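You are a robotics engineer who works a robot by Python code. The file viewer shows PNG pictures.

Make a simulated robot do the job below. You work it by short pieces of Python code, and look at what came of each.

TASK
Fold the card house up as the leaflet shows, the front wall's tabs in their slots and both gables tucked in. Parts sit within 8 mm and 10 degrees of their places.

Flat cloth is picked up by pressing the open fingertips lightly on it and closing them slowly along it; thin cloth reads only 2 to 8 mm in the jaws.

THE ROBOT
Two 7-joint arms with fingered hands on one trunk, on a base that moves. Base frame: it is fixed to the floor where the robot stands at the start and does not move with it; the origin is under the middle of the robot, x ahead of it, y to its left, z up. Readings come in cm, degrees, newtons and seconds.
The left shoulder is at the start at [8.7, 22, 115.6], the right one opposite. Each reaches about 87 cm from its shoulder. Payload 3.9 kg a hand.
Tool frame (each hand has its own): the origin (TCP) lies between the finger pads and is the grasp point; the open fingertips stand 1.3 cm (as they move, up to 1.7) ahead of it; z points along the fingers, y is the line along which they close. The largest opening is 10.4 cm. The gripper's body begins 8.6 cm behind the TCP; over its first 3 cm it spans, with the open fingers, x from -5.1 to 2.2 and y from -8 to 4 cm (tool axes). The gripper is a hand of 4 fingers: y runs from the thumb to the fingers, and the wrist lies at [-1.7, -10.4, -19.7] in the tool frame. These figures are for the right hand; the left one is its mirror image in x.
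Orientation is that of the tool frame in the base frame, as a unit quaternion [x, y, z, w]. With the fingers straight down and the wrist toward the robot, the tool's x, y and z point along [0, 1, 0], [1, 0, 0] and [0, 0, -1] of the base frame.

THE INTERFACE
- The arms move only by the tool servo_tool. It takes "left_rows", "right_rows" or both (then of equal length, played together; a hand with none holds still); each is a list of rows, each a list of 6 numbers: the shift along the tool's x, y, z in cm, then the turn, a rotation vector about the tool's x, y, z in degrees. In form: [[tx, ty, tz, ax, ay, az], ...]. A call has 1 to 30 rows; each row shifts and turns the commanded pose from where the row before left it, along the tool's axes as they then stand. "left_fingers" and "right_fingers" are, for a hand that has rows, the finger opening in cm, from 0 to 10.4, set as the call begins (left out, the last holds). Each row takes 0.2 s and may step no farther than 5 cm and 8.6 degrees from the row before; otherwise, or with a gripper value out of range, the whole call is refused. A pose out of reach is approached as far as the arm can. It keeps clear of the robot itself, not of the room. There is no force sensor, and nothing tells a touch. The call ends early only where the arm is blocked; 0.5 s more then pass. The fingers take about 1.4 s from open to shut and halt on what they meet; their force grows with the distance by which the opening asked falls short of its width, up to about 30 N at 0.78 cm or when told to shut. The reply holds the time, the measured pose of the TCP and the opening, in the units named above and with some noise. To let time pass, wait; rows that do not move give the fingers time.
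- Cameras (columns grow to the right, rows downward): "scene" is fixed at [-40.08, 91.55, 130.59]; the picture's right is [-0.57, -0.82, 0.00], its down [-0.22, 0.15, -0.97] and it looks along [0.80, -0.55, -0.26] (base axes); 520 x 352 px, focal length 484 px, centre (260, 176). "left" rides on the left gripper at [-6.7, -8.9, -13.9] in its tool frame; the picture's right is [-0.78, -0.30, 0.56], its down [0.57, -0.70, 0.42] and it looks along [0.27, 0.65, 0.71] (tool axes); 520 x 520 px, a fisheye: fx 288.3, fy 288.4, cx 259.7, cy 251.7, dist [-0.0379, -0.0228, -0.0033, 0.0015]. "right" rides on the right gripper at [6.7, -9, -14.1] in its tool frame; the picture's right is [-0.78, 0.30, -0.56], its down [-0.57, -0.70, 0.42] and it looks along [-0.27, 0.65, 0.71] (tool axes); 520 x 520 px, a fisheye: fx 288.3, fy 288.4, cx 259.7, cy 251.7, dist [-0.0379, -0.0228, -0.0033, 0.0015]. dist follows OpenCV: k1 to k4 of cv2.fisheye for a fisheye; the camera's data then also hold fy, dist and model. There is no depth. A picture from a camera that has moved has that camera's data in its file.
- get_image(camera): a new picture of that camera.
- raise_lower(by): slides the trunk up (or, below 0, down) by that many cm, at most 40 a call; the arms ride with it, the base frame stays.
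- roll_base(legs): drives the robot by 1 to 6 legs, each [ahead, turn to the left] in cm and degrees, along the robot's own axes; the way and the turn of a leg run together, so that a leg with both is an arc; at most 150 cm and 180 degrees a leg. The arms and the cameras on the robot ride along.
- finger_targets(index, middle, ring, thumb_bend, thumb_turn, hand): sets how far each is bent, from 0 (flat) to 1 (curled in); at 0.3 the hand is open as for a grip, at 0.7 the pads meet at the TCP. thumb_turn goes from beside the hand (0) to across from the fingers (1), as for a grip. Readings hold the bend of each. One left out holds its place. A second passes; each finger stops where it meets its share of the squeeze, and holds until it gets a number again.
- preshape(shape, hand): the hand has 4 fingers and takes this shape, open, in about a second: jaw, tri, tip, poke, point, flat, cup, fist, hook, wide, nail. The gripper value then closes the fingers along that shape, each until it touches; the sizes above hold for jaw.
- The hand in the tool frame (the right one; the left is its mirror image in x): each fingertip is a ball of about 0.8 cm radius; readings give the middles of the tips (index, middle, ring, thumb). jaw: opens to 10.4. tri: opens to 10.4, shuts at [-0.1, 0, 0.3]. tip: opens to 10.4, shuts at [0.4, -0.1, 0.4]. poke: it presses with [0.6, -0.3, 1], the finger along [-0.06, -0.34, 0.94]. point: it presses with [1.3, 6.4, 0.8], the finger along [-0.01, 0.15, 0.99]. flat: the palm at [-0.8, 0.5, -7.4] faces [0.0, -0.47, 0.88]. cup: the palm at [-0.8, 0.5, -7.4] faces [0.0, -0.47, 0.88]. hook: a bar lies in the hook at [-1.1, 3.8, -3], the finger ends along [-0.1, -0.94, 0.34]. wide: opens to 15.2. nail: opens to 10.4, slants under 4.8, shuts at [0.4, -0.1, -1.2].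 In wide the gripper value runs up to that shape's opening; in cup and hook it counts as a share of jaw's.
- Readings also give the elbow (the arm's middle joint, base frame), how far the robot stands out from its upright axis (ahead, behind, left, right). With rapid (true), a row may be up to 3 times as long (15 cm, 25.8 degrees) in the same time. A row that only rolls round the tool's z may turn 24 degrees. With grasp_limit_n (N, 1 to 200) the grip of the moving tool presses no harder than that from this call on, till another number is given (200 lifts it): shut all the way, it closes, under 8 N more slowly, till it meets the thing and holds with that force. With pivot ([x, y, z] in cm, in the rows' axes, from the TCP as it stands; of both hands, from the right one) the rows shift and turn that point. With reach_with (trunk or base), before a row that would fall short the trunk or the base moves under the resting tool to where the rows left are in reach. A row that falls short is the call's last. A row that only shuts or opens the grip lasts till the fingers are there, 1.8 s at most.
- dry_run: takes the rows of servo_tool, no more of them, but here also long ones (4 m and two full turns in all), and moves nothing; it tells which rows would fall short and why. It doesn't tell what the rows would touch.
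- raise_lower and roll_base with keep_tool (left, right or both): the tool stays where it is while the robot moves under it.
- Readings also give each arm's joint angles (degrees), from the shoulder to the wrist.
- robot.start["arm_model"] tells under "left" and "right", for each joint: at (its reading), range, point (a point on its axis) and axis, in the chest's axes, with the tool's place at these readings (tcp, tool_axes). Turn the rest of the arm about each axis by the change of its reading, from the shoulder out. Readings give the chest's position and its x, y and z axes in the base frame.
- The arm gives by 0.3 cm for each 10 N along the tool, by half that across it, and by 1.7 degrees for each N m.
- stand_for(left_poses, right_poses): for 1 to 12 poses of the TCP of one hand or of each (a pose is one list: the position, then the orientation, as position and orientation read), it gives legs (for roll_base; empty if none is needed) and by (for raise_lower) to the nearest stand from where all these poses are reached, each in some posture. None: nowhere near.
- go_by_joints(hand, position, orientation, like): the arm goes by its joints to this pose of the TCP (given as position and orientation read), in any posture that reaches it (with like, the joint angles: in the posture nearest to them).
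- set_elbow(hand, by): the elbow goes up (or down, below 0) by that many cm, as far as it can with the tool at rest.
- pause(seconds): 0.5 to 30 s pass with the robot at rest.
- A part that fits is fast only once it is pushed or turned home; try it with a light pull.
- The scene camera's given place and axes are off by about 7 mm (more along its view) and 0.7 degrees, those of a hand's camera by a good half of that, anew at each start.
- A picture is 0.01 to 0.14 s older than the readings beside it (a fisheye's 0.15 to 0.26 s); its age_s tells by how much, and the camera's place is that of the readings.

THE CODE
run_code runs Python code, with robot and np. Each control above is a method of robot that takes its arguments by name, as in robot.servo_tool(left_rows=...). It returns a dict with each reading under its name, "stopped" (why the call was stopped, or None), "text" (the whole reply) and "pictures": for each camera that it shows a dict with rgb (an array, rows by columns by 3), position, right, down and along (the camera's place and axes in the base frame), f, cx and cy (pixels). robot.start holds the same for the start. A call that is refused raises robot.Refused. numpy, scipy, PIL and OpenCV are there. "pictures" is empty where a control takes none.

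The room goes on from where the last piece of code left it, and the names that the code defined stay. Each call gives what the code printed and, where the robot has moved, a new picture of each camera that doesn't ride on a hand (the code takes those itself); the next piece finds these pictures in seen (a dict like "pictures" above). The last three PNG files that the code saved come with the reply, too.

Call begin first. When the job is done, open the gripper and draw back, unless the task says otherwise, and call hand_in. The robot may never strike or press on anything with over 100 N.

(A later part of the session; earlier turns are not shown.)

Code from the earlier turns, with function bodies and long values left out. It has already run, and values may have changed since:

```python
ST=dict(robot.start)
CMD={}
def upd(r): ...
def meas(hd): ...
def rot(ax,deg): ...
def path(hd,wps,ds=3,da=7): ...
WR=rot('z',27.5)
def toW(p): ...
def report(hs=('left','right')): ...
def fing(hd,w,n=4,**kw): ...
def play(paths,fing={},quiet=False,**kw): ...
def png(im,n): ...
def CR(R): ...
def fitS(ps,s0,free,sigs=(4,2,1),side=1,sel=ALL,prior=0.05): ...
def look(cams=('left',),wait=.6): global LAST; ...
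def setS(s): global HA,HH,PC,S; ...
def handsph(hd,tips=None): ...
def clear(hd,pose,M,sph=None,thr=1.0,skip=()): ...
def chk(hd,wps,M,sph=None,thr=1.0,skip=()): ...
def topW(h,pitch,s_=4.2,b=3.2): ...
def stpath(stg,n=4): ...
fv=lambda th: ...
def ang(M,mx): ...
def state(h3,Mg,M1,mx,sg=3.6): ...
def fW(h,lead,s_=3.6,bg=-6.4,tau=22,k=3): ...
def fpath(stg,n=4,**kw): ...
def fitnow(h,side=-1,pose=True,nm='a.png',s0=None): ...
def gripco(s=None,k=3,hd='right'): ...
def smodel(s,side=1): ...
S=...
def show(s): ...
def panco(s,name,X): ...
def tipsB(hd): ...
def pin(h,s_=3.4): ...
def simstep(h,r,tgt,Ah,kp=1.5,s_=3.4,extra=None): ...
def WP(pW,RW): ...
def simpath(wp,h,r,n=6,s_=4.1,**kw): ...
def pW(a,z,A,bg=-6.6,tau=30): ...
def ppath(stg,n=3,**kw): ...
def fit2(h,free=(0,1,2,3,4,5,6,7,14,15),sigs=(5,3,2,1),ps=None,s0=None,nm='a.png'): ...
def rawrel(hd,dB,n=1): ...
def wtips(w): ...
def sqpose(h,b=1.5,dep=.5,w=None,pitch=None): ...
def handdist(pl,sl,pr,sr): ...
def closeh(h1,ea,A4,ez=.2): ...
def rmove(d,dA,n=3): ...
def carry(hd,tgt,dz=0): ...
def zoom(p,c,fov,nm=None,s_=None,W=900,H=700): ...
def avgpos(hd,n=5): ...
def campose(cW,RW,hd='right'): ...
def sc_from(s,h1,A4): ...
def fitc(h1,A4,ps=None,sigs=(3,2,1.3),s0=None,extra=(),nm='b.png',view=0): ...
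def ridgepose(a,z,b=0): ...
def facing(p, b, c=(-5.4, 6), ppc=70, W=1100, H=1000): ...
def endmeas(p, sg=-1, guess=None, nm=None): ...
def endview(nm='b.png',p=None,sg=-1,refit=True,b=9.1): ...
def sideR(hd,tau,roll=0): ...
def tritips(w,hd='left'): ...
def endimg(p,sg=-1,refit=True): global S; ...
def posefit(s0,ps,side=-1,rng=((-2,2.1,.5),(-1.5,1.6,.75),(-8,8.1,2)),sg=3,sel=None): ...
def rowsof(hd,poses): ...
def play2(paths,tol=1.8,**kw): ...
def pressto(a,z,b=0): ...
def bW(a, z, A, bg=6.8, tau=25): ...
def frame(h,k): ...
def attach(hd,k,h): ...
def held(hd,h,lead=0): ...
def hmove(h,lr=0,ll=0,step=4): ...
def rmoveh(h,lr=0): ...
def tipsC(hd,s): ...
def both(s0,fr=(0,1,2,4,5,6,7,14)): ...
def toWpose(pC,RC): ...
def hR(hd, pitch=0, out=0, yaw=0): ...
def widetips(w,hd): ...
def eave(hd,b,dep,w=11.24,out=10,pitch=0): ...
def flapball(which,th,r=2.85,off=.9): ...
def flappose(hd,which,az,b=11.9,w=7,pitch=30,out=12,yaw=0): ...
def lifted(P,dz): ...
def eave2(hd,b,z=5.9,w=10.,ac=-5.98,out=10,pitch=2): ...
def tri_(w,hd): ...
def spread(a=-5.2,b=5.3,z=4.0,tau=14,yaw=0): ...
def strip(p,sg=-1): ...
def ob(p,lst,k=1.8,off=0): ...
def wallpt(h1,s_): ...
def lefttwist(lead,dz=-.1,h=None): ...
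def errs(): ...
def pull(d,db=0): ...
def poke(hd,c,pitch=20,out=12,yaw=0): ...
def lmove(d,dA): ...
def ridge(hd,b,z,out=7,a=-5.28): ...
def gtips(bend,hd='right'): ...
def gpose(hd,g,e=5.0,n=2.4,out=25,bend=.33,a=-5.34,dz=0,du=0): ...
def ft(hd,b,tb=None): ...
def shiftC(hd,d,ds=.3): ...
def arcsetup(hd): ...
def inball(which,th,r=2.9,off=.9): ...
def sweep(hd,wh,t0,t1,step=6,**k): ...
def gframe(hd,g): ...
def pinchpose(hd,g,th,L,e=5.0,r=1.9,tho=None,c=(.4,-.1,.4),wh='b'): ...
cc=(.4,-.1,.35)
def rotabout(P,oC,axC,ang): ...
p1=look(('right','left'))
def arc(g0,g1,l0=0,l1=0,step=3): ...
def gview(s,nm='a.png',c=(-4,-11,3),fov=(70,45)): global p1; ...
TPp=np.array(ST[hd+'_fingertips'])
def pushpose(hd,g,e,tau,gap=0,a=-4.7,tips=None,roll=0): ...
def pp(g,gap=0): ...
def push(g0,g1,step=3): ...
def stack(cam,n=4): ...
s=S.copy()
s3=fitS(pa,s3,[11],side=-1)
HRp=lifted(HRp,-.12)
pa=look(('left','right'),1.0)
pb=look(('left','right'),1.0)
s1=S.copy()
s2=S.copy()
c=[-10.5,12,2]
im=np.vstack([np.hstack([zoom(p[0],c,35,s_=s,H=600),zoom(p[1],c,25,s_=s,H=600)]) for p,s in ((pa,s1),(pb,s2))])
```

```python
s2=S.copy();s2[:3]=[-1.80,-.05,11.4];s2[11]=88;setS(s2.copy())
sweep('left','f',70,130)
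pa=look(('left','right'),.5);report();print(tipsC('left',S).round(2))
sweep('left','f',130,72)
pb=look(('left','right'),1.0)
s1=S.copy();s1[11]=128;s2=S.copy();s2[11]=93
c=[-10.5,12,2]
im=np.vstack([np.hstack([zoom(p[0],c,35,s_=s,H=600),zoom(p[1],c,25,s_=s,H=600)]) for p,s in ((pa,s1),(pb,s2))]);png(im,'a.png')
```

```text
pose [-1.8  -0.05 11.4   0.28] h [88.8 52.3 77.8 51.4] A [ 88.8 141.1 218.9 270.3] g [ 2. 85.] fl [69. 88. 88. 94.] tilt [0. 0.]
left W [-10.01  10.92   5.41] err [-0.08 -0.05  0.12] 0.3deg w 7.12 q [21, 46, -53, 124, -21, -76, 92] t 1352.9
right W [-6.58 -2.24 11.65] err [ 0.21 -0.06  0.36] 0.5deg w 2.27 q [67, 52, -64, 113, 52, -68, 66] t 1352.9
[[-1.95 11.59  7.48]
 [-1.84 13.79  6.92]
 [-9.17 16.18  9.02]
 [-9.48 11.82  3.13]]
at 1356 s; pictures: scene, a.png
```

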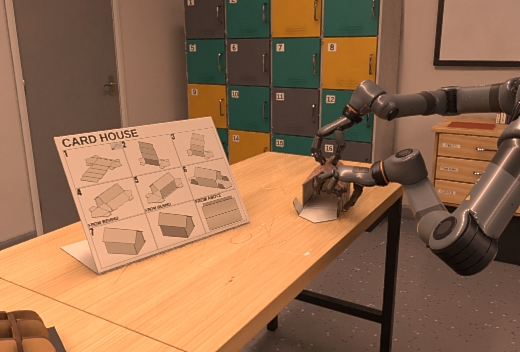

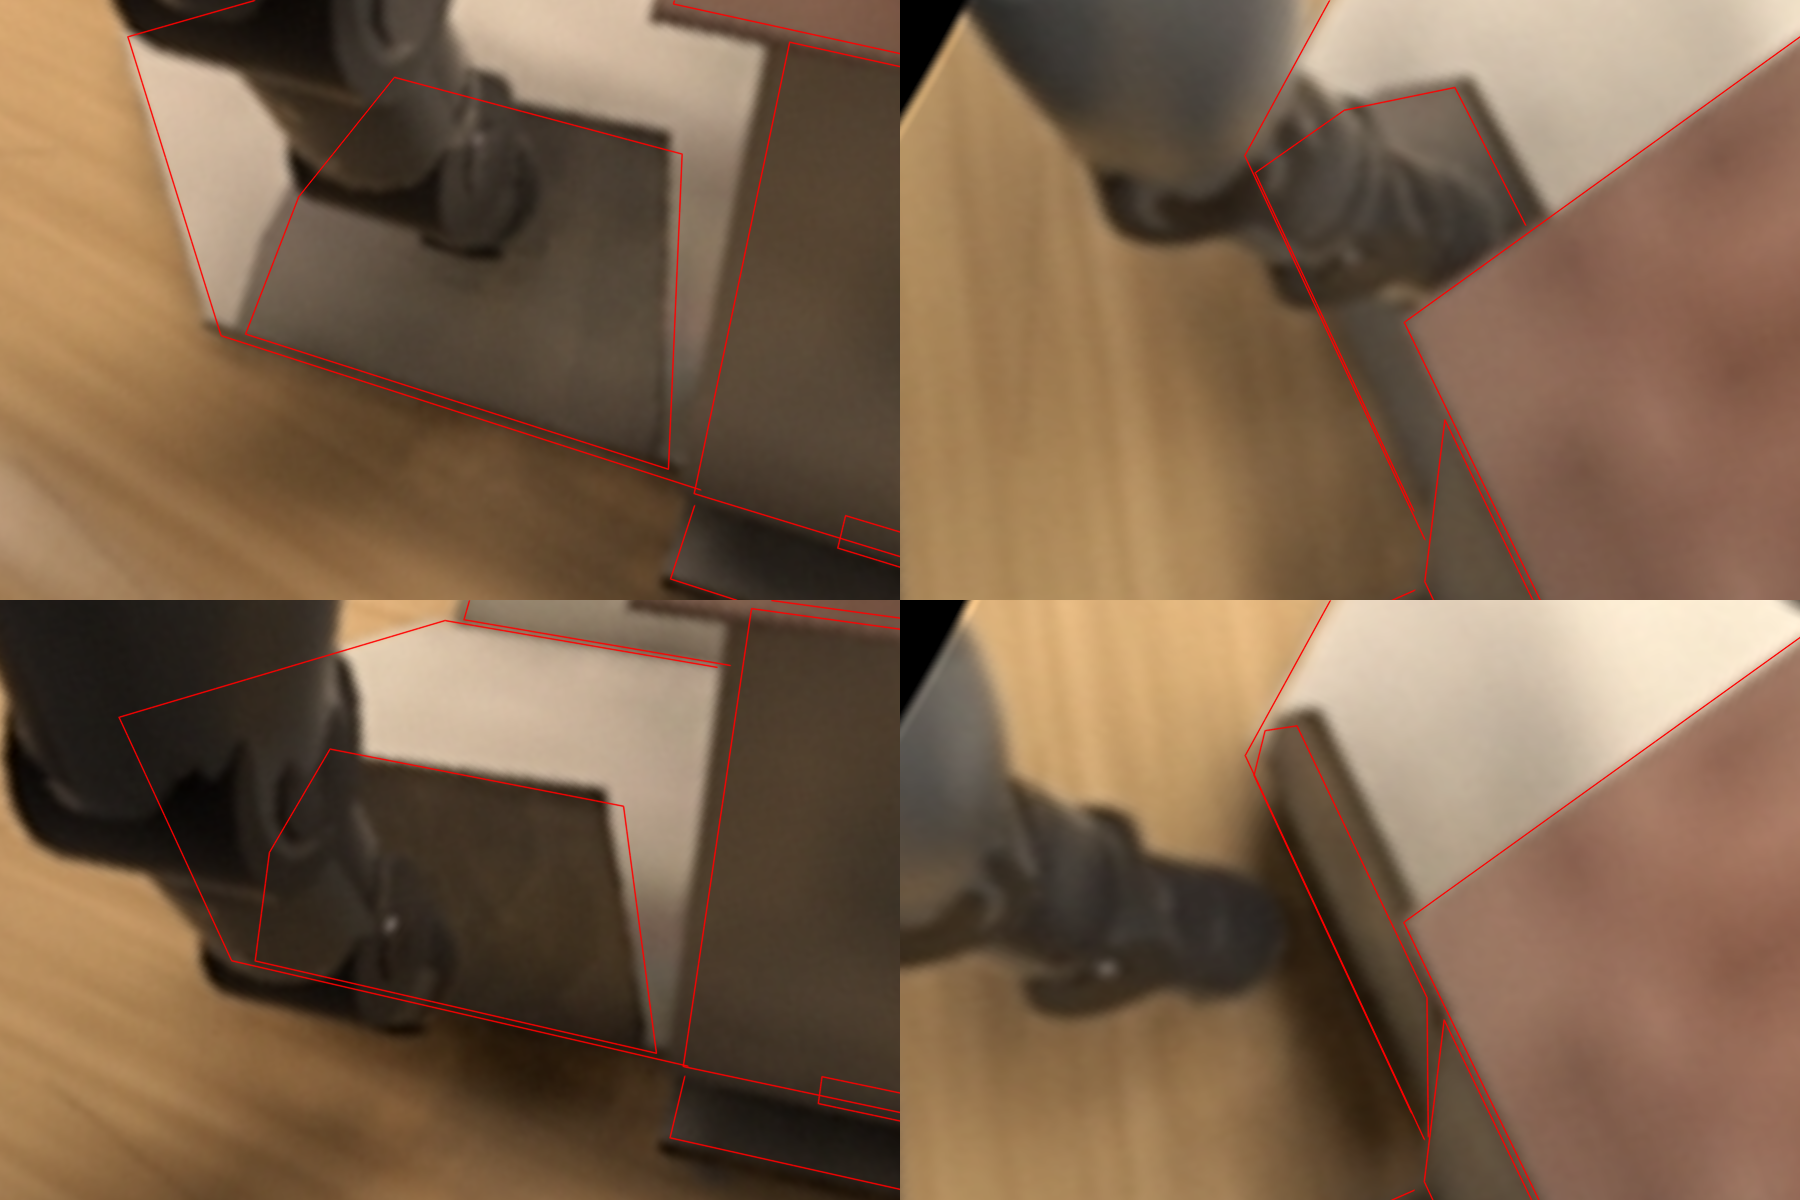

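```python
s2=S.copy();s2[:3]=[-1.80,.1,11.2];s2[11]=94.5;setS(s2.copy());M=smodel(S,-1);A=WR@CR(np.eye(3))
hd='left'
play({hd:path(hd,[lifted(CMD[hd],5)],ds=1.5)},quiet=True)
upd(robot.preshape(shape='tip',hand='left'));fing(hd,3.4,6,grasp_limit_n=8);print(np.round(ST['left_fingertips'],2))
Pp=pinchpose(hd,0,80,35,e=4.9,r=1.9,tho=88,c=cc)
Ph=(Pp[0]-Pp[1][:,2]*5,Pp[1])
chk(hd,[lifted(Ph,1.5),Ph,Pp],M);print([handdist(w,handsph('left'),CMD['right'],handsph('right')) for w in (Ph,Pp,pinchpose(hd,50,98,35,e=4.9,r=1.9))])
play({hd:path(hd,[lifted(Ph,1.5),Ph],ds=2)},quiet=True)
gview(S,c=(-3,-11,3),fov=(60,45))
s2=fitS(p1,S,[0,1,2],side=-1);show(s2)
```

```text
pose [-1.8   0.1  11.2   0.28] h [88.8 52.3 77.8 51.4] A [ 88.8 141.1 218.9 270.3] g [ 2. 85.] fl [69. 94. 88. 94.] tilt [0. 0.]
[[-0.85  2.38  0.38]
 [ 1.02 -0.4  -4.55]
 [ 2.94 -0.72 -5.4 ]
 [ 0.   -2.47  0.35]]
clear {'indextip-flapLb': 0.7, 'thumbtip-gableL': 0.8} ikerr 0.0 [ 21.  46. -29. 111.  37. -55.  70.]
[(np.float64(14.2), 'cam', 'cam'), (np.float64(13.2), 'cam', 'cam'), (np.float64(9.8), 'cam', 'cam')]
left W [-4.79 16.63  6.36] err [-0.19 -0.09  0.17] 0.5deg w 3.42 q [22, 55, -27, 115, 46, -56, 70] t 1363.8
right W [-6.61 -2.24 11.66] err [ 0.17 -0.06  0.37] 0.6deg w 2.15 q [67, 52, -64, 113, 52, -68, 66] t 1363.8
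[[ 2.66 15.87  6.46]
 [-2.2  16.61  6.15]] [[-0.85  2.38  0.38]
 [ 0.   -2.47  0.35]]
pose [-1.76 -0.06 10.7   0.28] h [88.8 52.3 77.8 51.4] A [ 88.8 141.1 218.9 270.3] g [ 2. 85.] fl [69. 94. 88. 94.] tilt [0. 0.]
at 1364 s; pictures: scene, a.png
```

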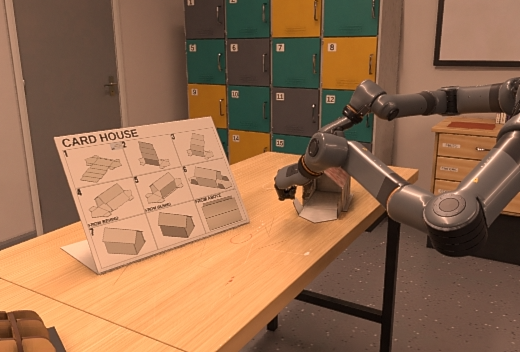

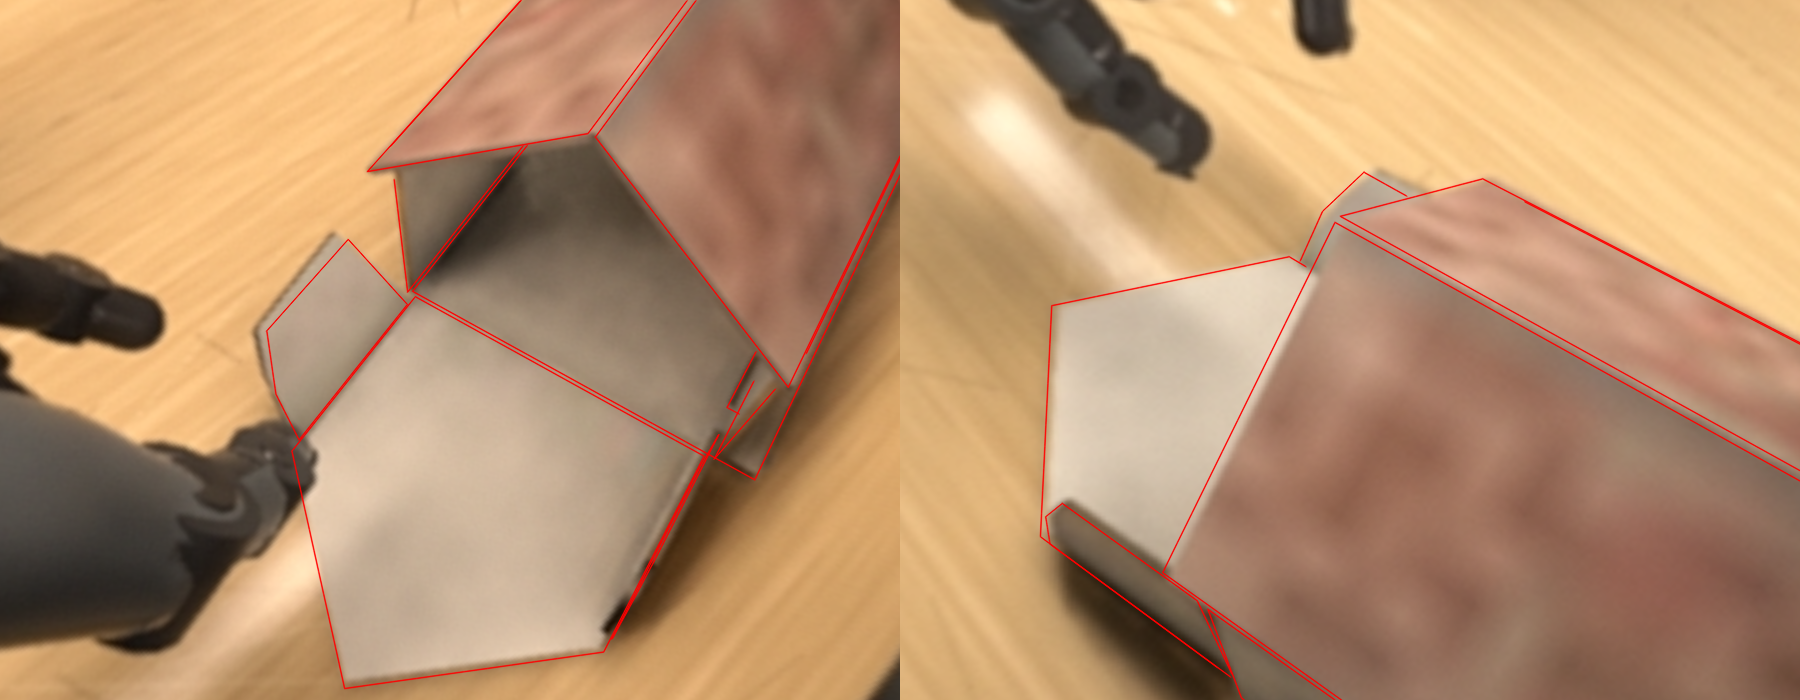

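```python
s2[:3]=[-1.77,0.0,10.8];s2[10]=64;s2[11]=93.5;setS(s2.copy());M=smodel(S,-1);A=WR@CR(np.eye(3))
Pp=pinchpose(hd,0,68,35,e=4.95,r=1.9,tho=76,c=cc);Pp=(Pp[0]+WR@np.array([.15,.05,-.1]),Pp[1])
Ph=(Pp[0]-Pp[1][:,2]*5,Pp[1])
chk(hd,[Ph,Pp],M)
play({hd:path(hd,[Ph],ds=1)},quiet=True)
play({hd:path(hd,[Pp],ds=.7)},quiet=True);print(tipsC(hd,S).round(2)[[0,3]])
gview(S,c=(0,-12.5,2),fov=(40,30))
```

```text
pose [-1.77  0.   10.8   0.28] h [88.8 52.3 77.8 51.4] A [ 88.8 141.1 218.9 270.3] g [ 2. 85.] fl [64. 94. 88. 94.] tilt [0. 0.]
clear {'indextip-table': 0.7} ikerr 0.0 [ 30.  48. -32. 104.  53. -62.  69.]
[[ 3.19 13.01  1.47]
 [-1.62 13.74  2.21]]
left W [-3.55 13.86  1.9 ] err [-0.01 -0.11  0.04] 0.2deg w 3.42 q [30, 49, -32, 104, 54, -62, 69] t 1367.1
right W [-6.62 -2.24 11.66] err [ 0.16 -0.07  0.37] 0.6deg w 2.15 q [67, 52, -64, 113, 52, -68, 66] t 1367.1
[[ 3.19 13.02  1.49]
 [-1.62 13.75  2.22]] [[-0.85  2.38  0.38]
 [ 0.   -2.47  0.35]]
at 1367 s; pictures: scene, a.png
```

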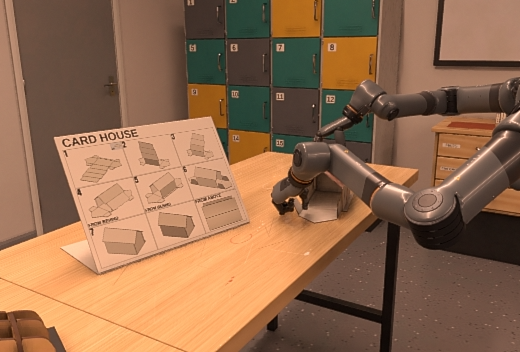

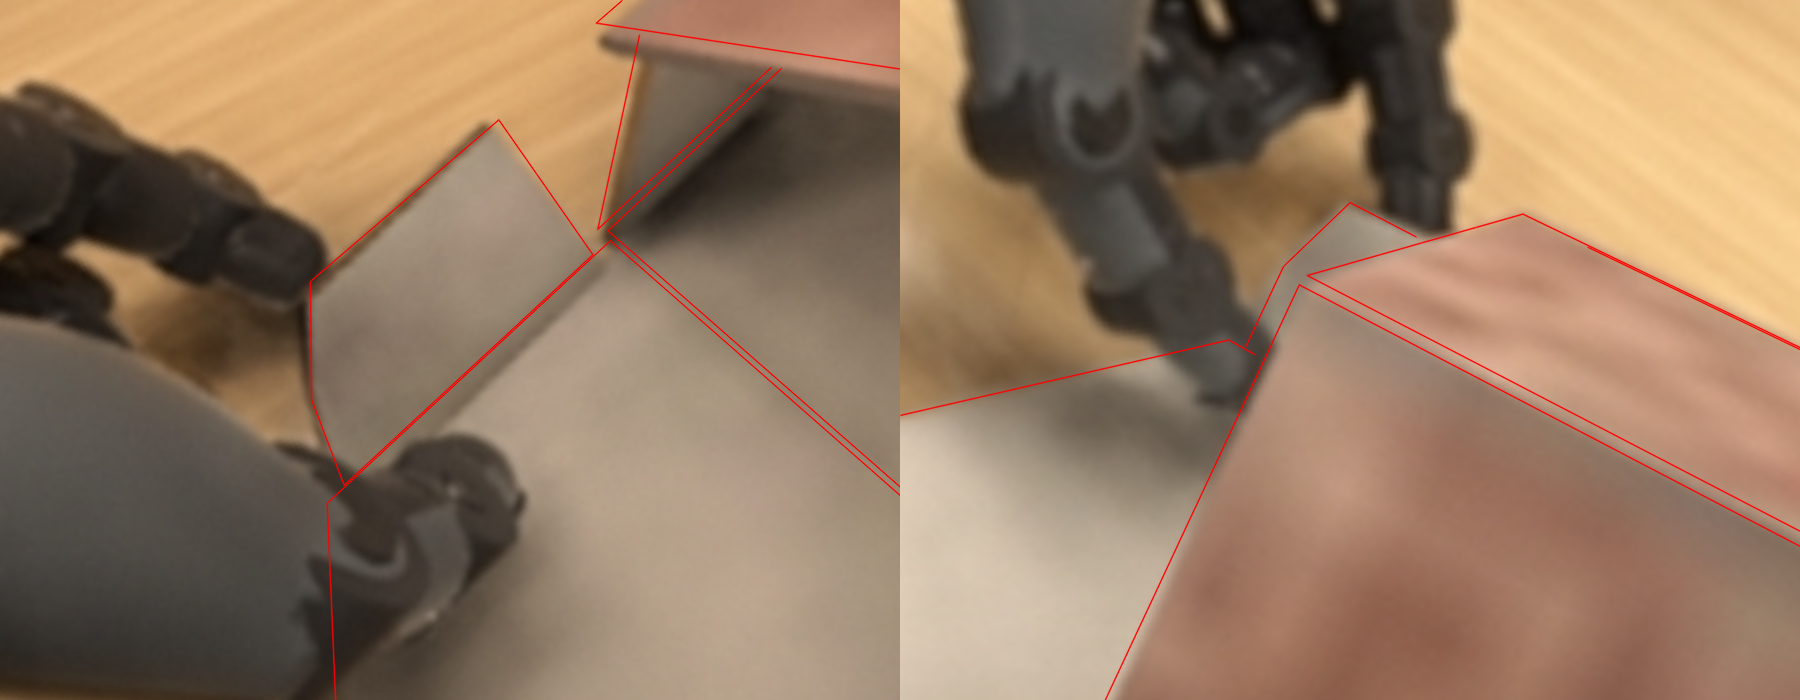

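```python
shiftC(hd,[-.1,.15,0])
fing(hd,0,8,grasp_limit_n=8)
T=tipsC(hd,S);cC=(T[0]+T[3])/2;print(T[[0,3]].round(2),np.round(ST['left_fingertips'],2)[[0,3]])
th0=np.degrees(np.arctan2(cC[2]-.17,cC[0]+.1));print('theta',th0)
P=CMD[hd];dth=98-th0;wps=[]
for u in np.linspace(0,1,8)[1:]:
    Q=rotabout(P,[-.1,0,.17],[0,1,0],-dth*u);c2=np.array([-.1,0,.17])+rot(np.array([0,1.,0]),-dth*u)@(cC-[-.1,0,.17])
    wps.append(rotabout(Q,c2,[0,1,0],(dth-24)*u))
play({hd:path(hd,wps,ds=1)},quiet=True)
s=S.copy();s[10]=98
gview(s,c=(-1,-12,2),fov=(45,30))
```

```text
[[ 1.15 13.31  1.94]
 [-0.46 13.97  2.02]] [[-0.73  0.47  0.38]
 [-0.01 -1.11  0.26]]
theta 76.21589717225201
left W [-4.47 13.89  2.17] err [-0.12 -0.07  0.08] 0.3deg w 0.05 q [16, 48, -32, 113, 22, -44, 74] t 1373.5
right W [-6.62 -2.24 11.66] err [ 0.16 -0.07  0.37] 0.6deg w 2.15 q [67, 52, -64, 113, 52, -68, 66] t 1373.5
[[ 0.4  13.34  2.35]
 [-0.97 13.99  1.79]] [[-0.73  0.47  0.38]
 [-0.01 -0.97  0.27]]
at 1374 s; pictures: scene, a.png
```

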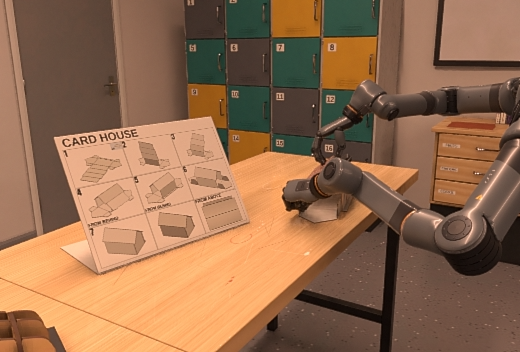

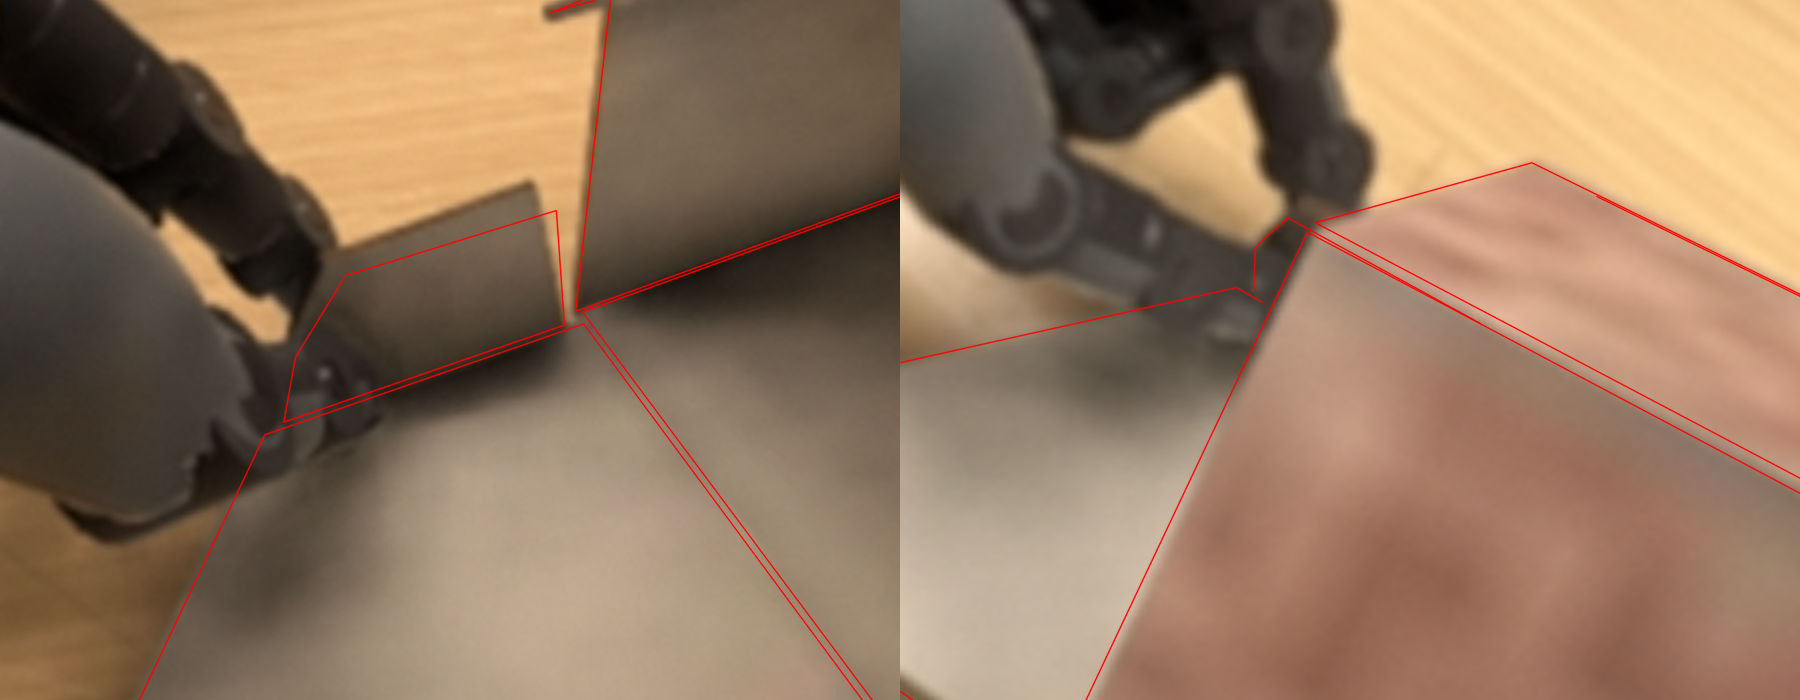

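```python
P=CMD[hd]
play({hd:path(hd,[rotabout(P,[-.1,0,.17],[0,1,0],-t) for t in (3,6,9)],ds=1)},quiet=True)
gview(s,c=(-1,-12,2),fov=(45,30),nm='b.png')
FA=arcsetup(hd)
arc(0,12)
s[8]=13
gview(s,c=(-5,-10,3),fov=(65,45))
```

```text
left W [-4.79 14.06  2.19] err [-0.15  0.15  0.1 ] 0.2deg w 0.05 q [10, 43, -31, 113, 8, -37, 74] t 1375.4
right W [-6.62 -2.24 11.66] err [ 0.16 -0.07  0.37] 0.6deg w 2.15 q [67, 52, -64, 113, 52, -68, 66] t 1375.4
[[ 0.08 13.56  2.44]
 [-1.18 14.22  1.67]] [[-0.73  0.47  0.38]
 [-0.01 -0.97  0.27]]
left W [-4.61 13.38  3.15] err [-0.06 -0.05  0.03] 0.3deg w 0.05 q [11, 43, -31, 114, 8, -39, 74] t 1377.3
right W [-6.54 -2.3  11.79] err [ 0.24 -0.12  0.5 ] 0.5deg w 2.15 q [67, 52, -64, 113, 52, -68, 66] t 1377.3
[[ 0.12 12.86  3.4 ]
 [-1.07 13.61  2.64]] [[-0.73  0.47  0.38]
 [ 0.07 -0.91  0.22]]
at 1377 s; pictures: scene, b.png, a.png
```

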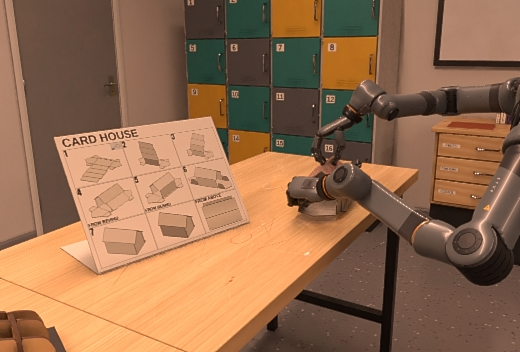

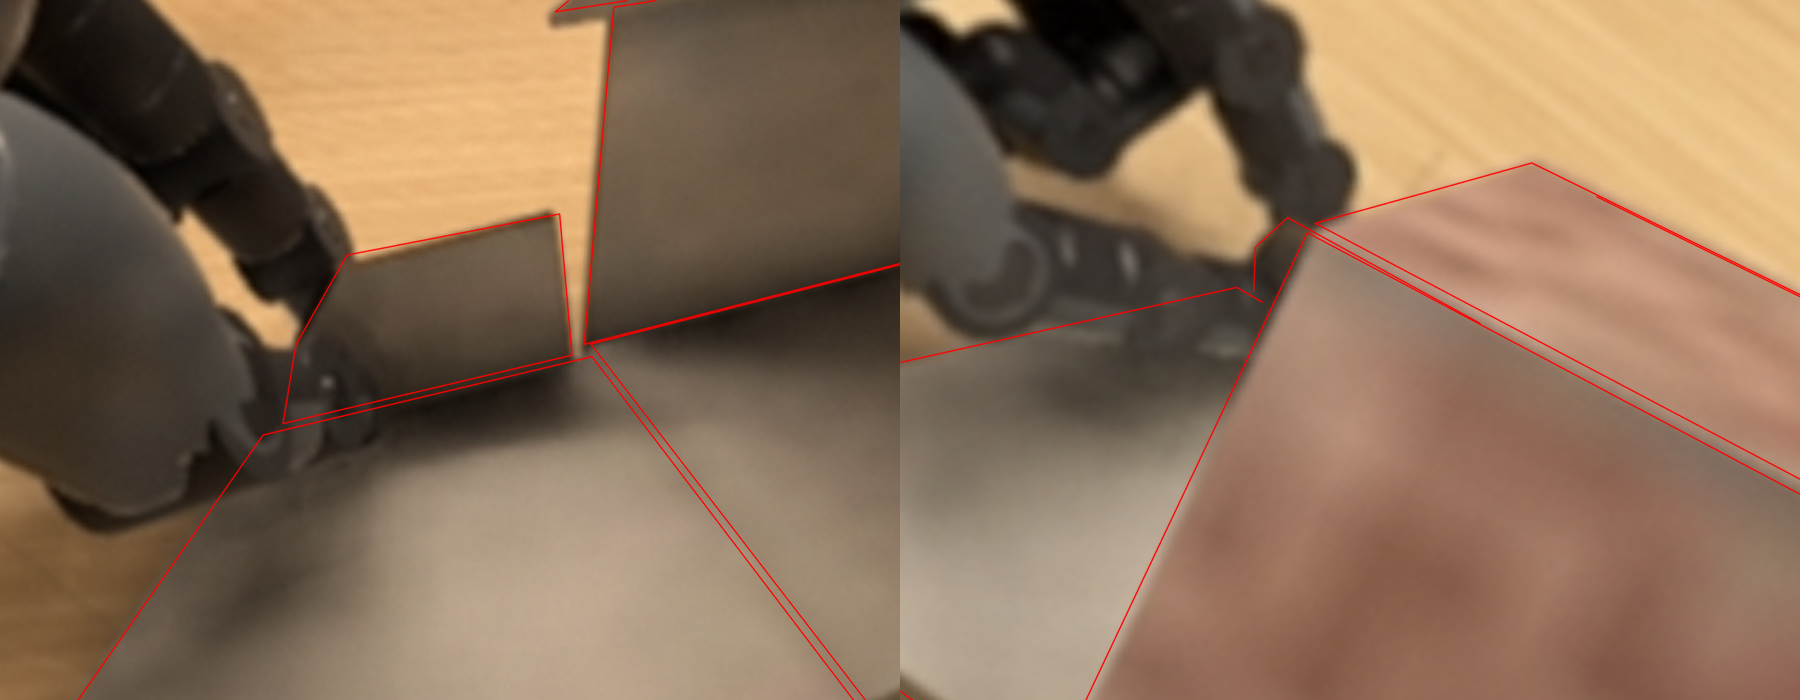

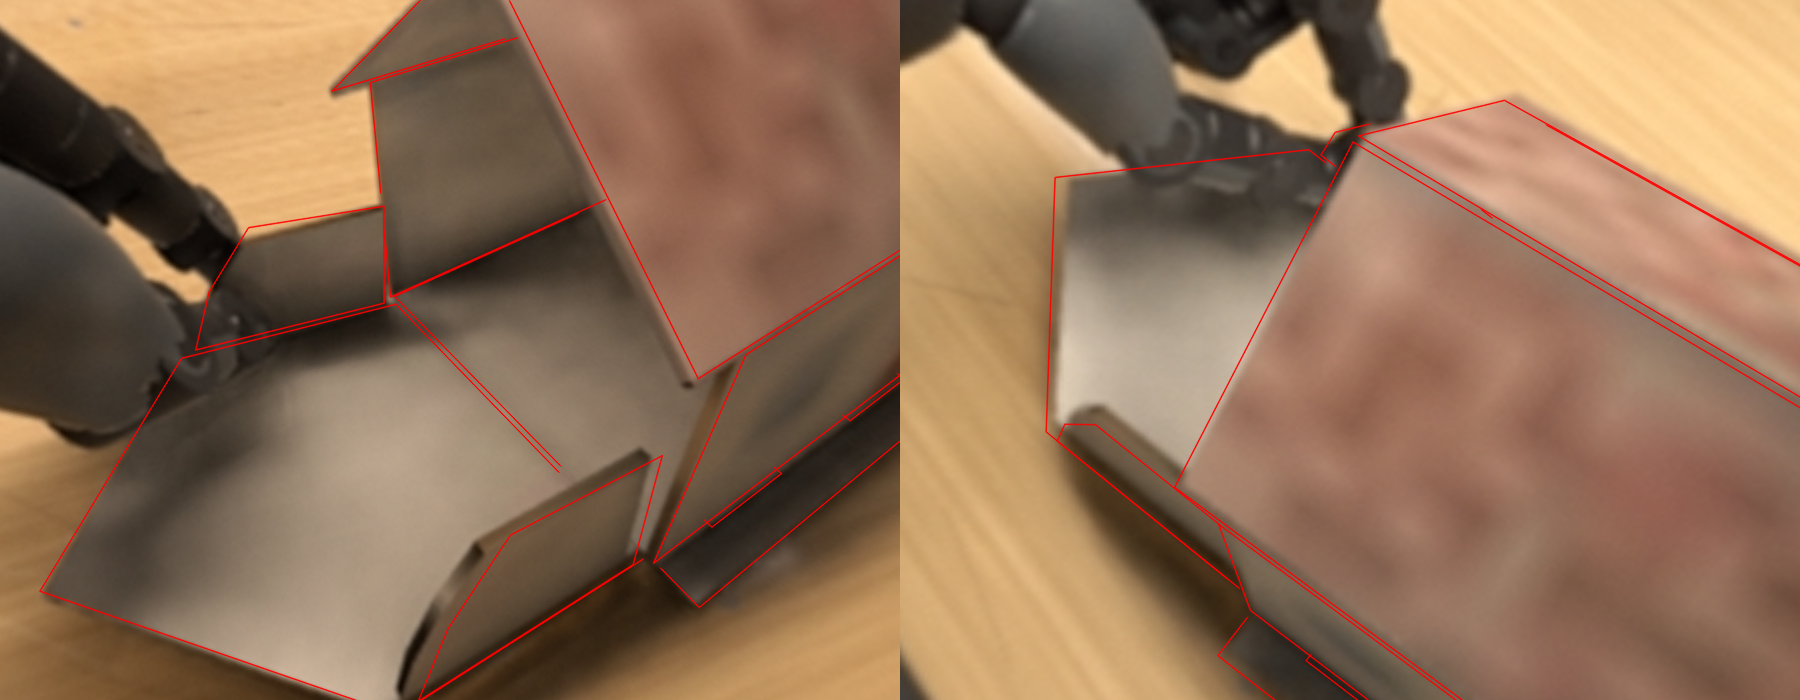

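```python
arc(12,30,0,-1,step=2)
s[8]=29
gview(s,c=(-5,-10,3),fov=(65,45))
s2=fitS(p1,s,[0,1,2,8],side=-1);show(s2)
```

```text
left W [-4.4  12.16  4.49] err [-0.06 -0.19  0.05] 0.1deg w 0.0 q [13, 42, -31, 115, 8, -42, 75] t 1380.0
right W [-6.5  -2.33 11.79] err [ 0.28 -0.15  0.5 ] 0.5deg w 2.15 q [67, 52, -64, 113, 52, -68, 66] t 1380.0
[[ 0.19 11.6   4.74]
 [-1.11 12.38  4.01]] [[-0.73  0.56  0.41]
 [ 0.06 -0.91  0.2 ]]
pose [-1.65 -0.14  9.31  0.28] h [88.8 52.3 77.8 51.4] A [ 88.8 141.1 218.9 270.3] g [28. 85.] fl [98. 94. 88. 94.] tilt [0. 0.]
at 1380 s; pictures: scene, a.png
```

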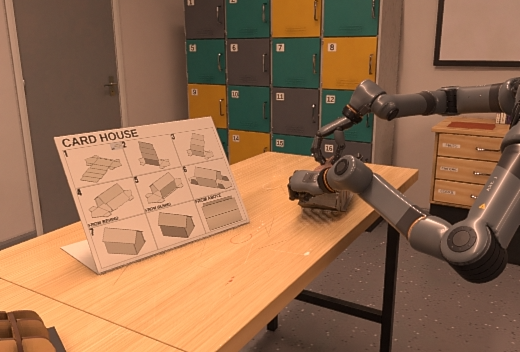

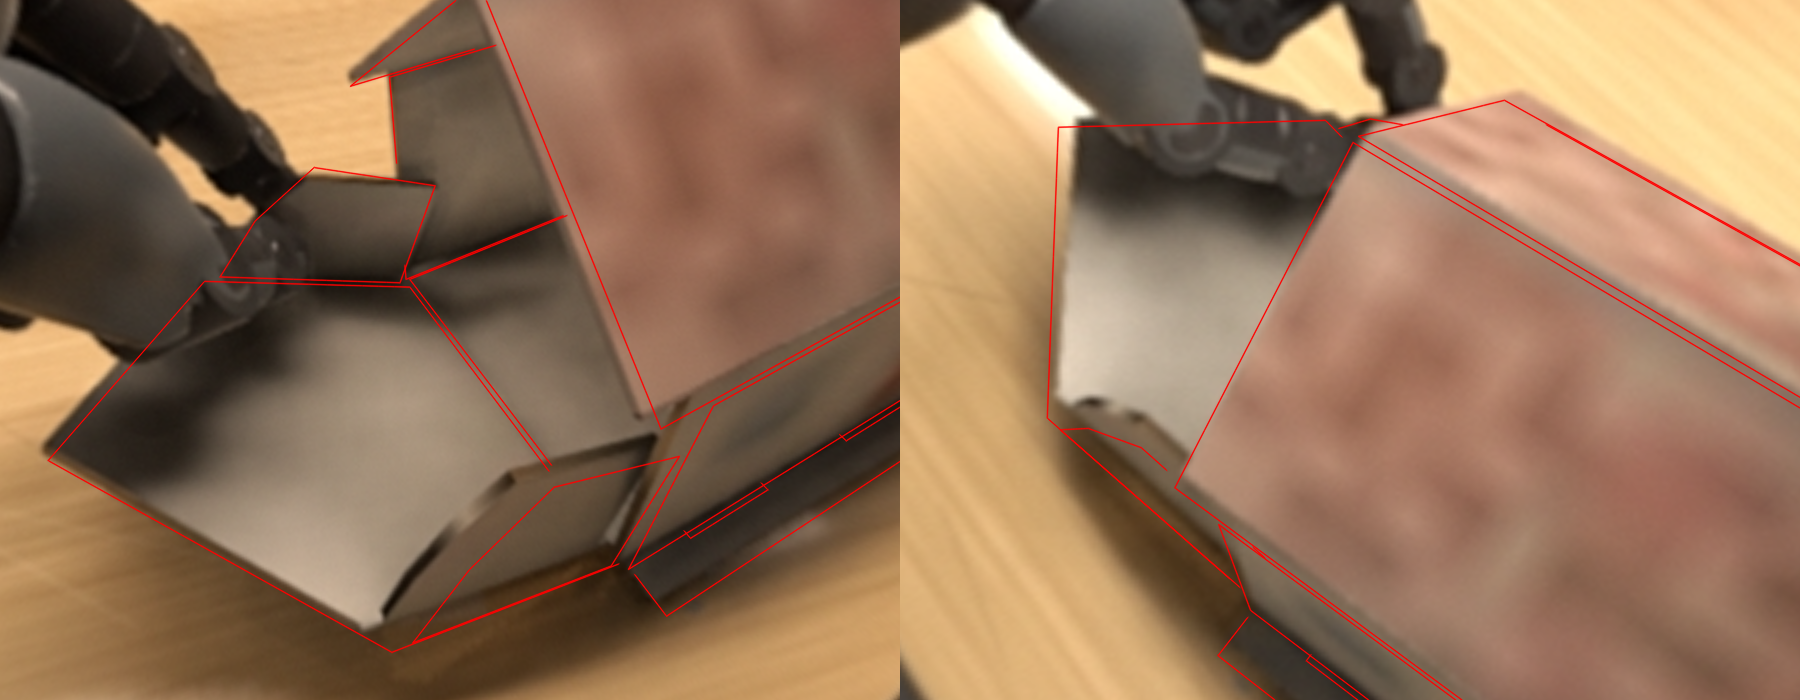

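```python
setS(s2.copy());A=WR@CR(np.eye(3))
T=tipsC(hd,S);cC=(T[0]+T[3])/2;print(T[[0,3]].round(2))
o,ea,ee,en=gframe(hd,28.5)
P=CMD[hd];P2=rotabout(P,cC,ee,9)
print(A.T@P[1][:,2],A.T@P2[1][:,2])
P2=(P2[0]+A@np.array([.15,0,0]),P2[1])
old=CMD[hd];CMD[hd]=P2;F2=arcsetup(hd);CMD[hd]=old
off=meas(hd)[0]-CMD[hd][0];sp=handsph(hd)
for dg in (0,12,18,22,25):
    for l in (0,3,6):
        s=S.copy();s[8]=28.5+dg;P=F2(dg,l);r=clear(hd,(P[0]+off,P[1]),smodel(s,-1),sp,thr=.7,skip=('flapLb',));print(dg,l,r,handdist(P,sp,CMD['right'],handsph('right'))[0])
```

```text
pose [-1.65 -0.14  9.31  0.28] h [88.8 52.3 77.8 51.4] A [ 88.8 141.1 218.9 270.3] g [28. 85.] fl [98. 94. 88. 94.] tilt [0. 0.]
[[-0.21 11.76  4.74]
 [-1.53 12.5   4.01]]
[ 0.28 -0.55 -0.78] [ 0.21 -0.53 -0.82]
0 0 {} 10.0
0 3 {} 10.7
0 6 {} 11.3
12 0 {} 8.9
12 3 {} 9.5
12 6 {} 10.2
18 0 {'index-roof1': 0.5} 8.3
18 3 {'index-roof1': 0.6} 8.9
18 6 {} 9.6
22 0 {'indextip-back': 0.6, 'index-roof1': 0.2} 7.9
22 3 {'indextip-back': 0.6, 'index-roof1': 0.3} 8.6
22 6 {'indextip-back': 0.7, 'index-roof1': 0.3, 'middle-gableL': 0.7, 'thumb-gableL': 0.5} 9.2
25 0 {'indextip-back': 0.4, 'index-roof1': -0.1, 'indextip-roof1': 0.6} 7.7
25 3 {'indextip-back': 0.4, 'index-roof1': -0.0, 'indextip-roof1': 0.6, 'middle-gableL': 0.7, 'thumb-gableL': 0.5} 8.3
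25 6 {'indextip-back': 0.4, 'index-roof1': 0.1, 'indextip-roof1': 0.6, 'middle-gableL': 0.5, 'thumb-gableL': 0.3} 9.0
at 1380 s; pictures: none, as the robot has not moved
```

```python
FA=F2
play({hd:path(hd,[FA(0,0)],ds=.3,da=3)},quiet=True)
arc(0,14,0,2,step=2);arc(14,23,2,5,step=1.5)
s=S.copy();s[8]=50;s[10]=100
gview(s,c=(-3,-10,5),fov=(60,40))
s2=fitS(p1,s,[0,1,2,8],side=-1);show(s2)
print(clear(hd,meas(hd),smodel(s2,-1),thr=.8))
```

```text
left W [-3.91 10.58  5.52] err [0.02 0.08 0.01] 0.4deg w 0.11 q [17, 40, -31, 115, 14, -51, 80] t 1384.8
right W [-6.5  -2.33 11.79] err [ 0.28 -0.15  0.5 ] 0.5deg w 2.15 q [67, 52, -64, 113, 52, -68, 66] t 1384.8
[[ 0.06 10.22  5.68]
 [-1.17 10.82  5.2 ]] [[-0.66  0.5   0.43]
 [ 0.07 -0.73  0.18]]
pose [-1.24 -0.11  9.45  0.28] h [88.8 52.3 77.8 51.4] A [ 88.8 141.1 218.9 270.3] g [46. 85.] fl [100.  94.  88.  94.] tilt [0. 0.]
{'index-roof1': 0.5, 'ring-gableL': 0.7, 'index-flapLb': 0.4, 'indextip-flapLb': -0.7, 'thumbtip-flapLb': 0.3}
at 1385 s; pictures: scene, a.png
```

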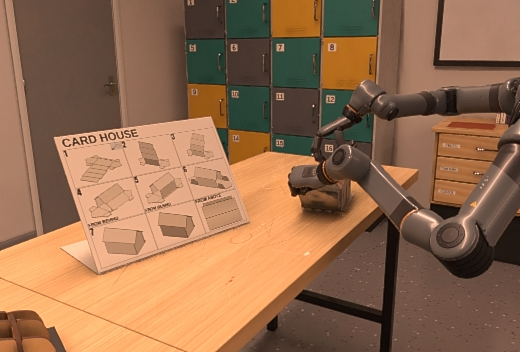

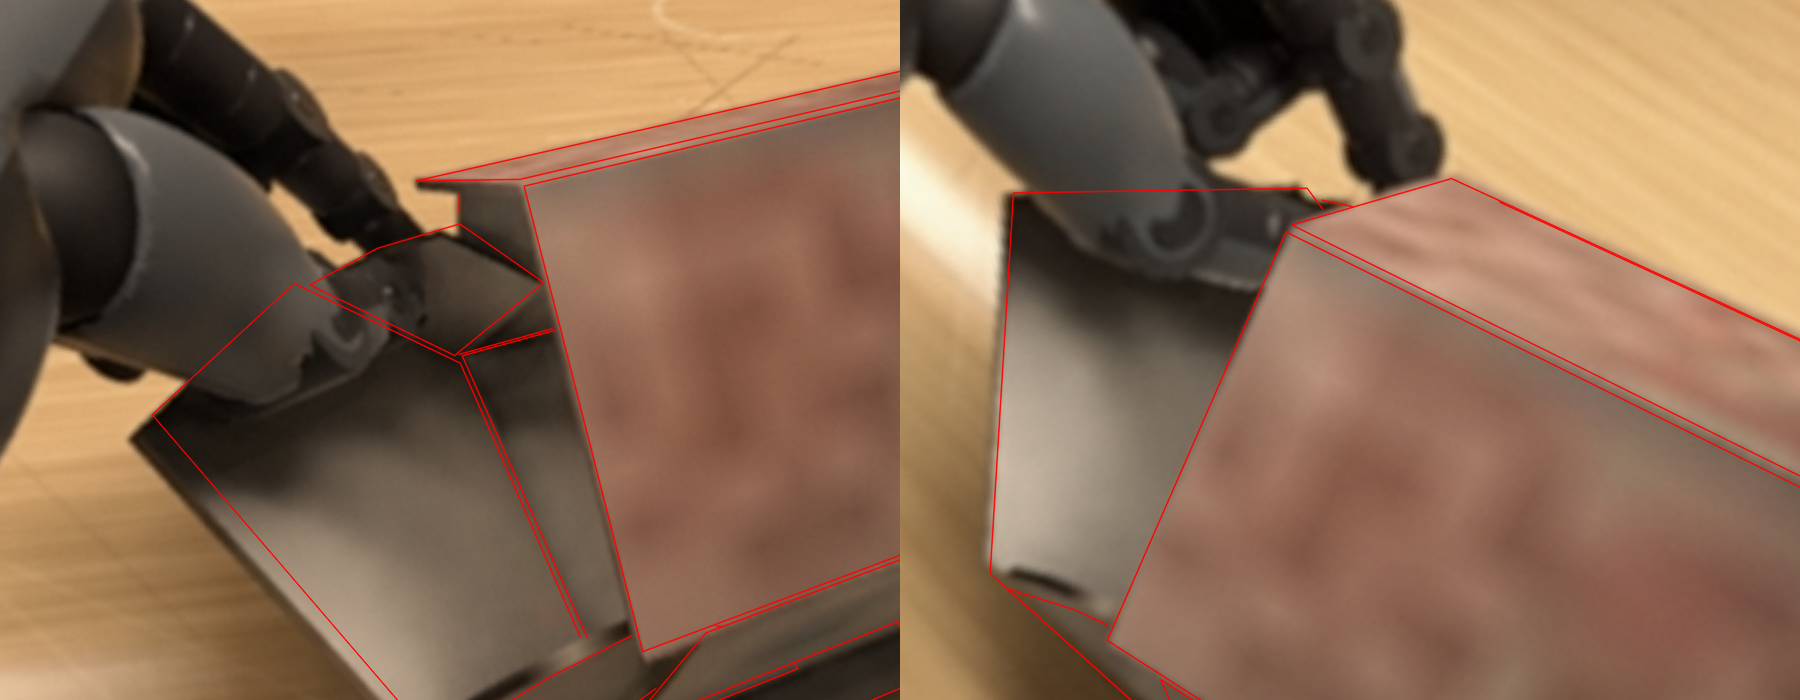

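```python
arc(23,27,5,6,step=1.5);report()
arc(27,11,6,3,step=2.5)
fing(hd,1.2,5);fing(hd,2.5,4)
s=S.copy();s[8]=33;s[10]=88
gview(s,c=(-4,-11,4),fov=(70,45))
s2=fitS(p1,s,[0,1,2,8],side=-1);show(s2)
```

```text
left W [-3.98 10.24  5.61] err [-0.11  0.11 -0.01] 0.5deg w 0.12 q [17, 39, -31, 115, 14, -51, 80] t 1385.5
right W [-6.51 -2.33 11.79] err [ 0.27 -0.15  0.5 ] 0.5deg w 2.15 q [67, 52, -64, 113, 52, -68, 66] t 1385.5
left W [-4.27 11.74  5.1 ] err [-0.17  0.2   0.07] 0.2deg w 2.61 q [17, 41, -31, 116, 15, -52, 78] t 1391.3
right W [-6.55 -2.29 11.79] err [ 0.23 -0.12  0.5 ] 0.8deg w 2.14 q [67, 52, -64, 113, 52, -68, 66] t 1391.3
[[ 1.23 11.49  5.58]
 [-2.68 11.84  4.47]] [[-0.76  1.88  0.39]
 [ 0.06 -2.11  0.25]]
pose [-1.71 -0.1   9.52  0.28] h [88.8 52.3 77.8 51.4] A [ 88.8 141.1 218.9 270.3] g [29. 85.] fl [88. 94. 88. 94.] tilt [0. 0.]
at 1391 s; pictures: scene, a.png
```

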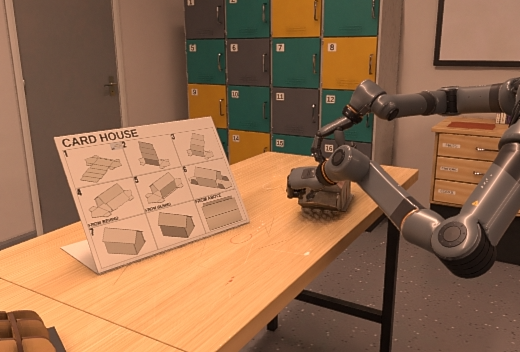

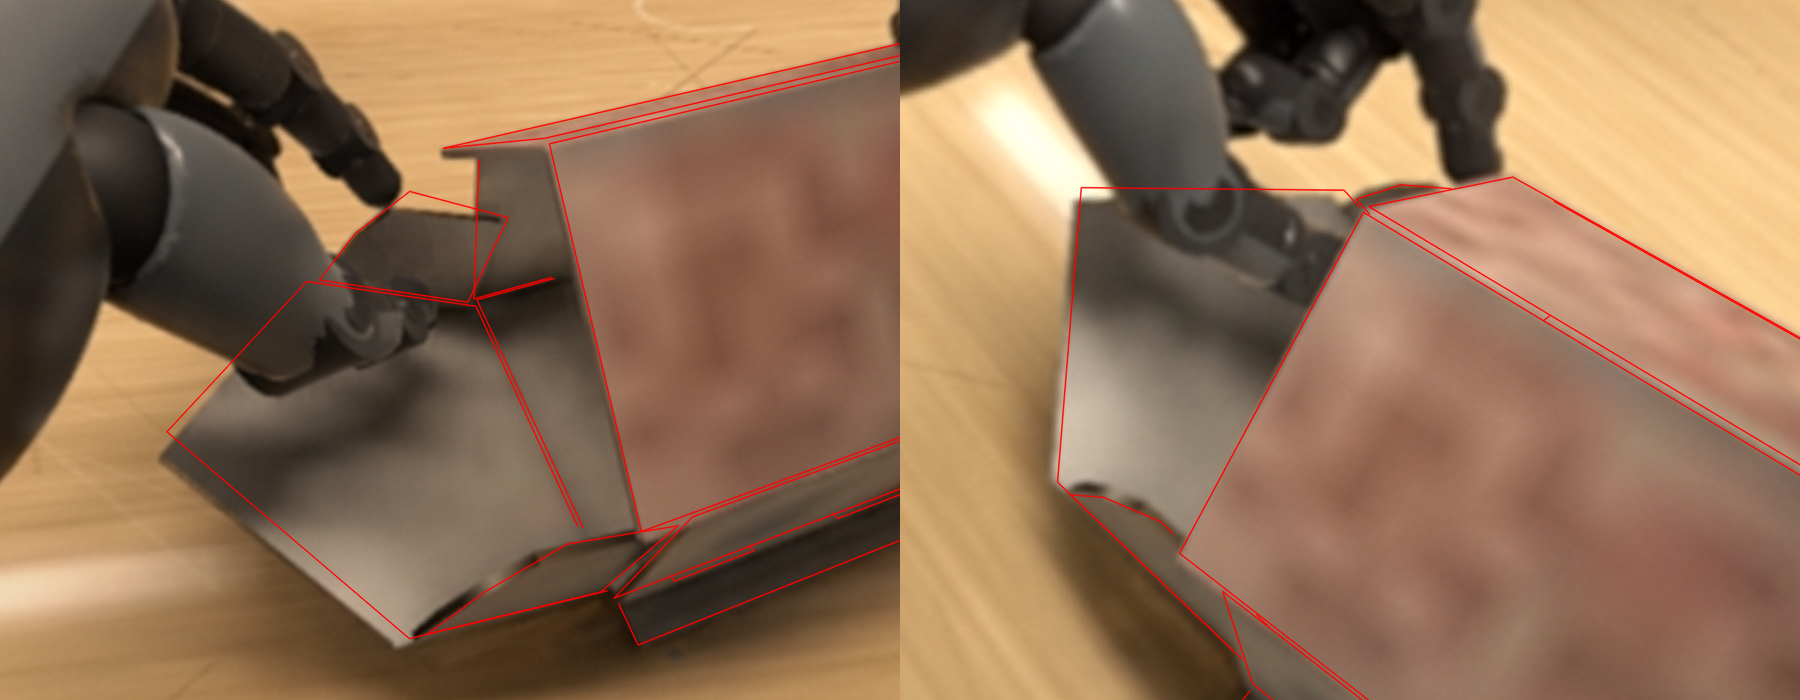

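```python
s2[:3]=[-1.68,-.12,9.45];setS(s2.copy());A=WR@CR(np.eye(3))
P=CMD[hd];Pout=(P[0]-P[1][:,2]*8+[0,0,1],P[1])
M=smodel(S,-1);chk(hd,[Pout],M)
play({hd:path(hd,[Pout],ds=1.2)},quiet=True)
fing(hd,.6,5);TPpR=TPp.copy();TPp=np.array(ST[hd+'_fingertips']);print(TPp.round(2));sp=handsph(hd,TPp)
P0=pp(29,.4);P1=(P0[0]+A@np.array([0,4,.5]),P0[1]);P2=lifted(P1,7)
chk(hd,[P2,P1,P0],M,sp)
print(toW(np.array(ST['left_elbow'])))
play({hd:path(hd,[P2],ds=2)},quiet=True);report();print(toW(np.array(ST['left_elbow'])))
```

```text
pose [-1.68 -0.12  9.45  0.28] h [88.8 52.3 77.8 51.4] A [ 88.8 141.1 218.9 270.3] g [29. 85.] fl [88. 94. 88. 94.] tilt [0. 0.]
clear {'indextip-flapLb': 0.4} ikerr 0.0 [ 15.  51. -21. 126.  27. -58.  77.]
[[-0.77  0.95  0.53]
 [ 1.07 -0.31 -4.67]
 [ 3.02 -0.7  -5.48]
 [ 0.07 -1.06  0.35]]
clear {'ring-table': 0.7, 'indextip-gableL': 0.3, 'index-gableL': 0.5} ikerr 0.0 [ -3.  43. -10. 117.  70. -34.  46.]
[-49.34  43.45  12.59]
left W [-10.97  20.96  10.76] err [-0.06  0.03  0.1 ] 0.2deg w 0.53 q [-5, 59, -2, 124, 82, -32, 52] t 1397.0
right W [-6.56 -2.29 11.79] err [ 0.22 -0.11  0.5 ] 0.4deg w 2.14 q [67, 52, -64, 113, 52, -68, 66] t 1397.0
[-58.25  47.24  14.93]
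at 1397 s; pictures: scene
```

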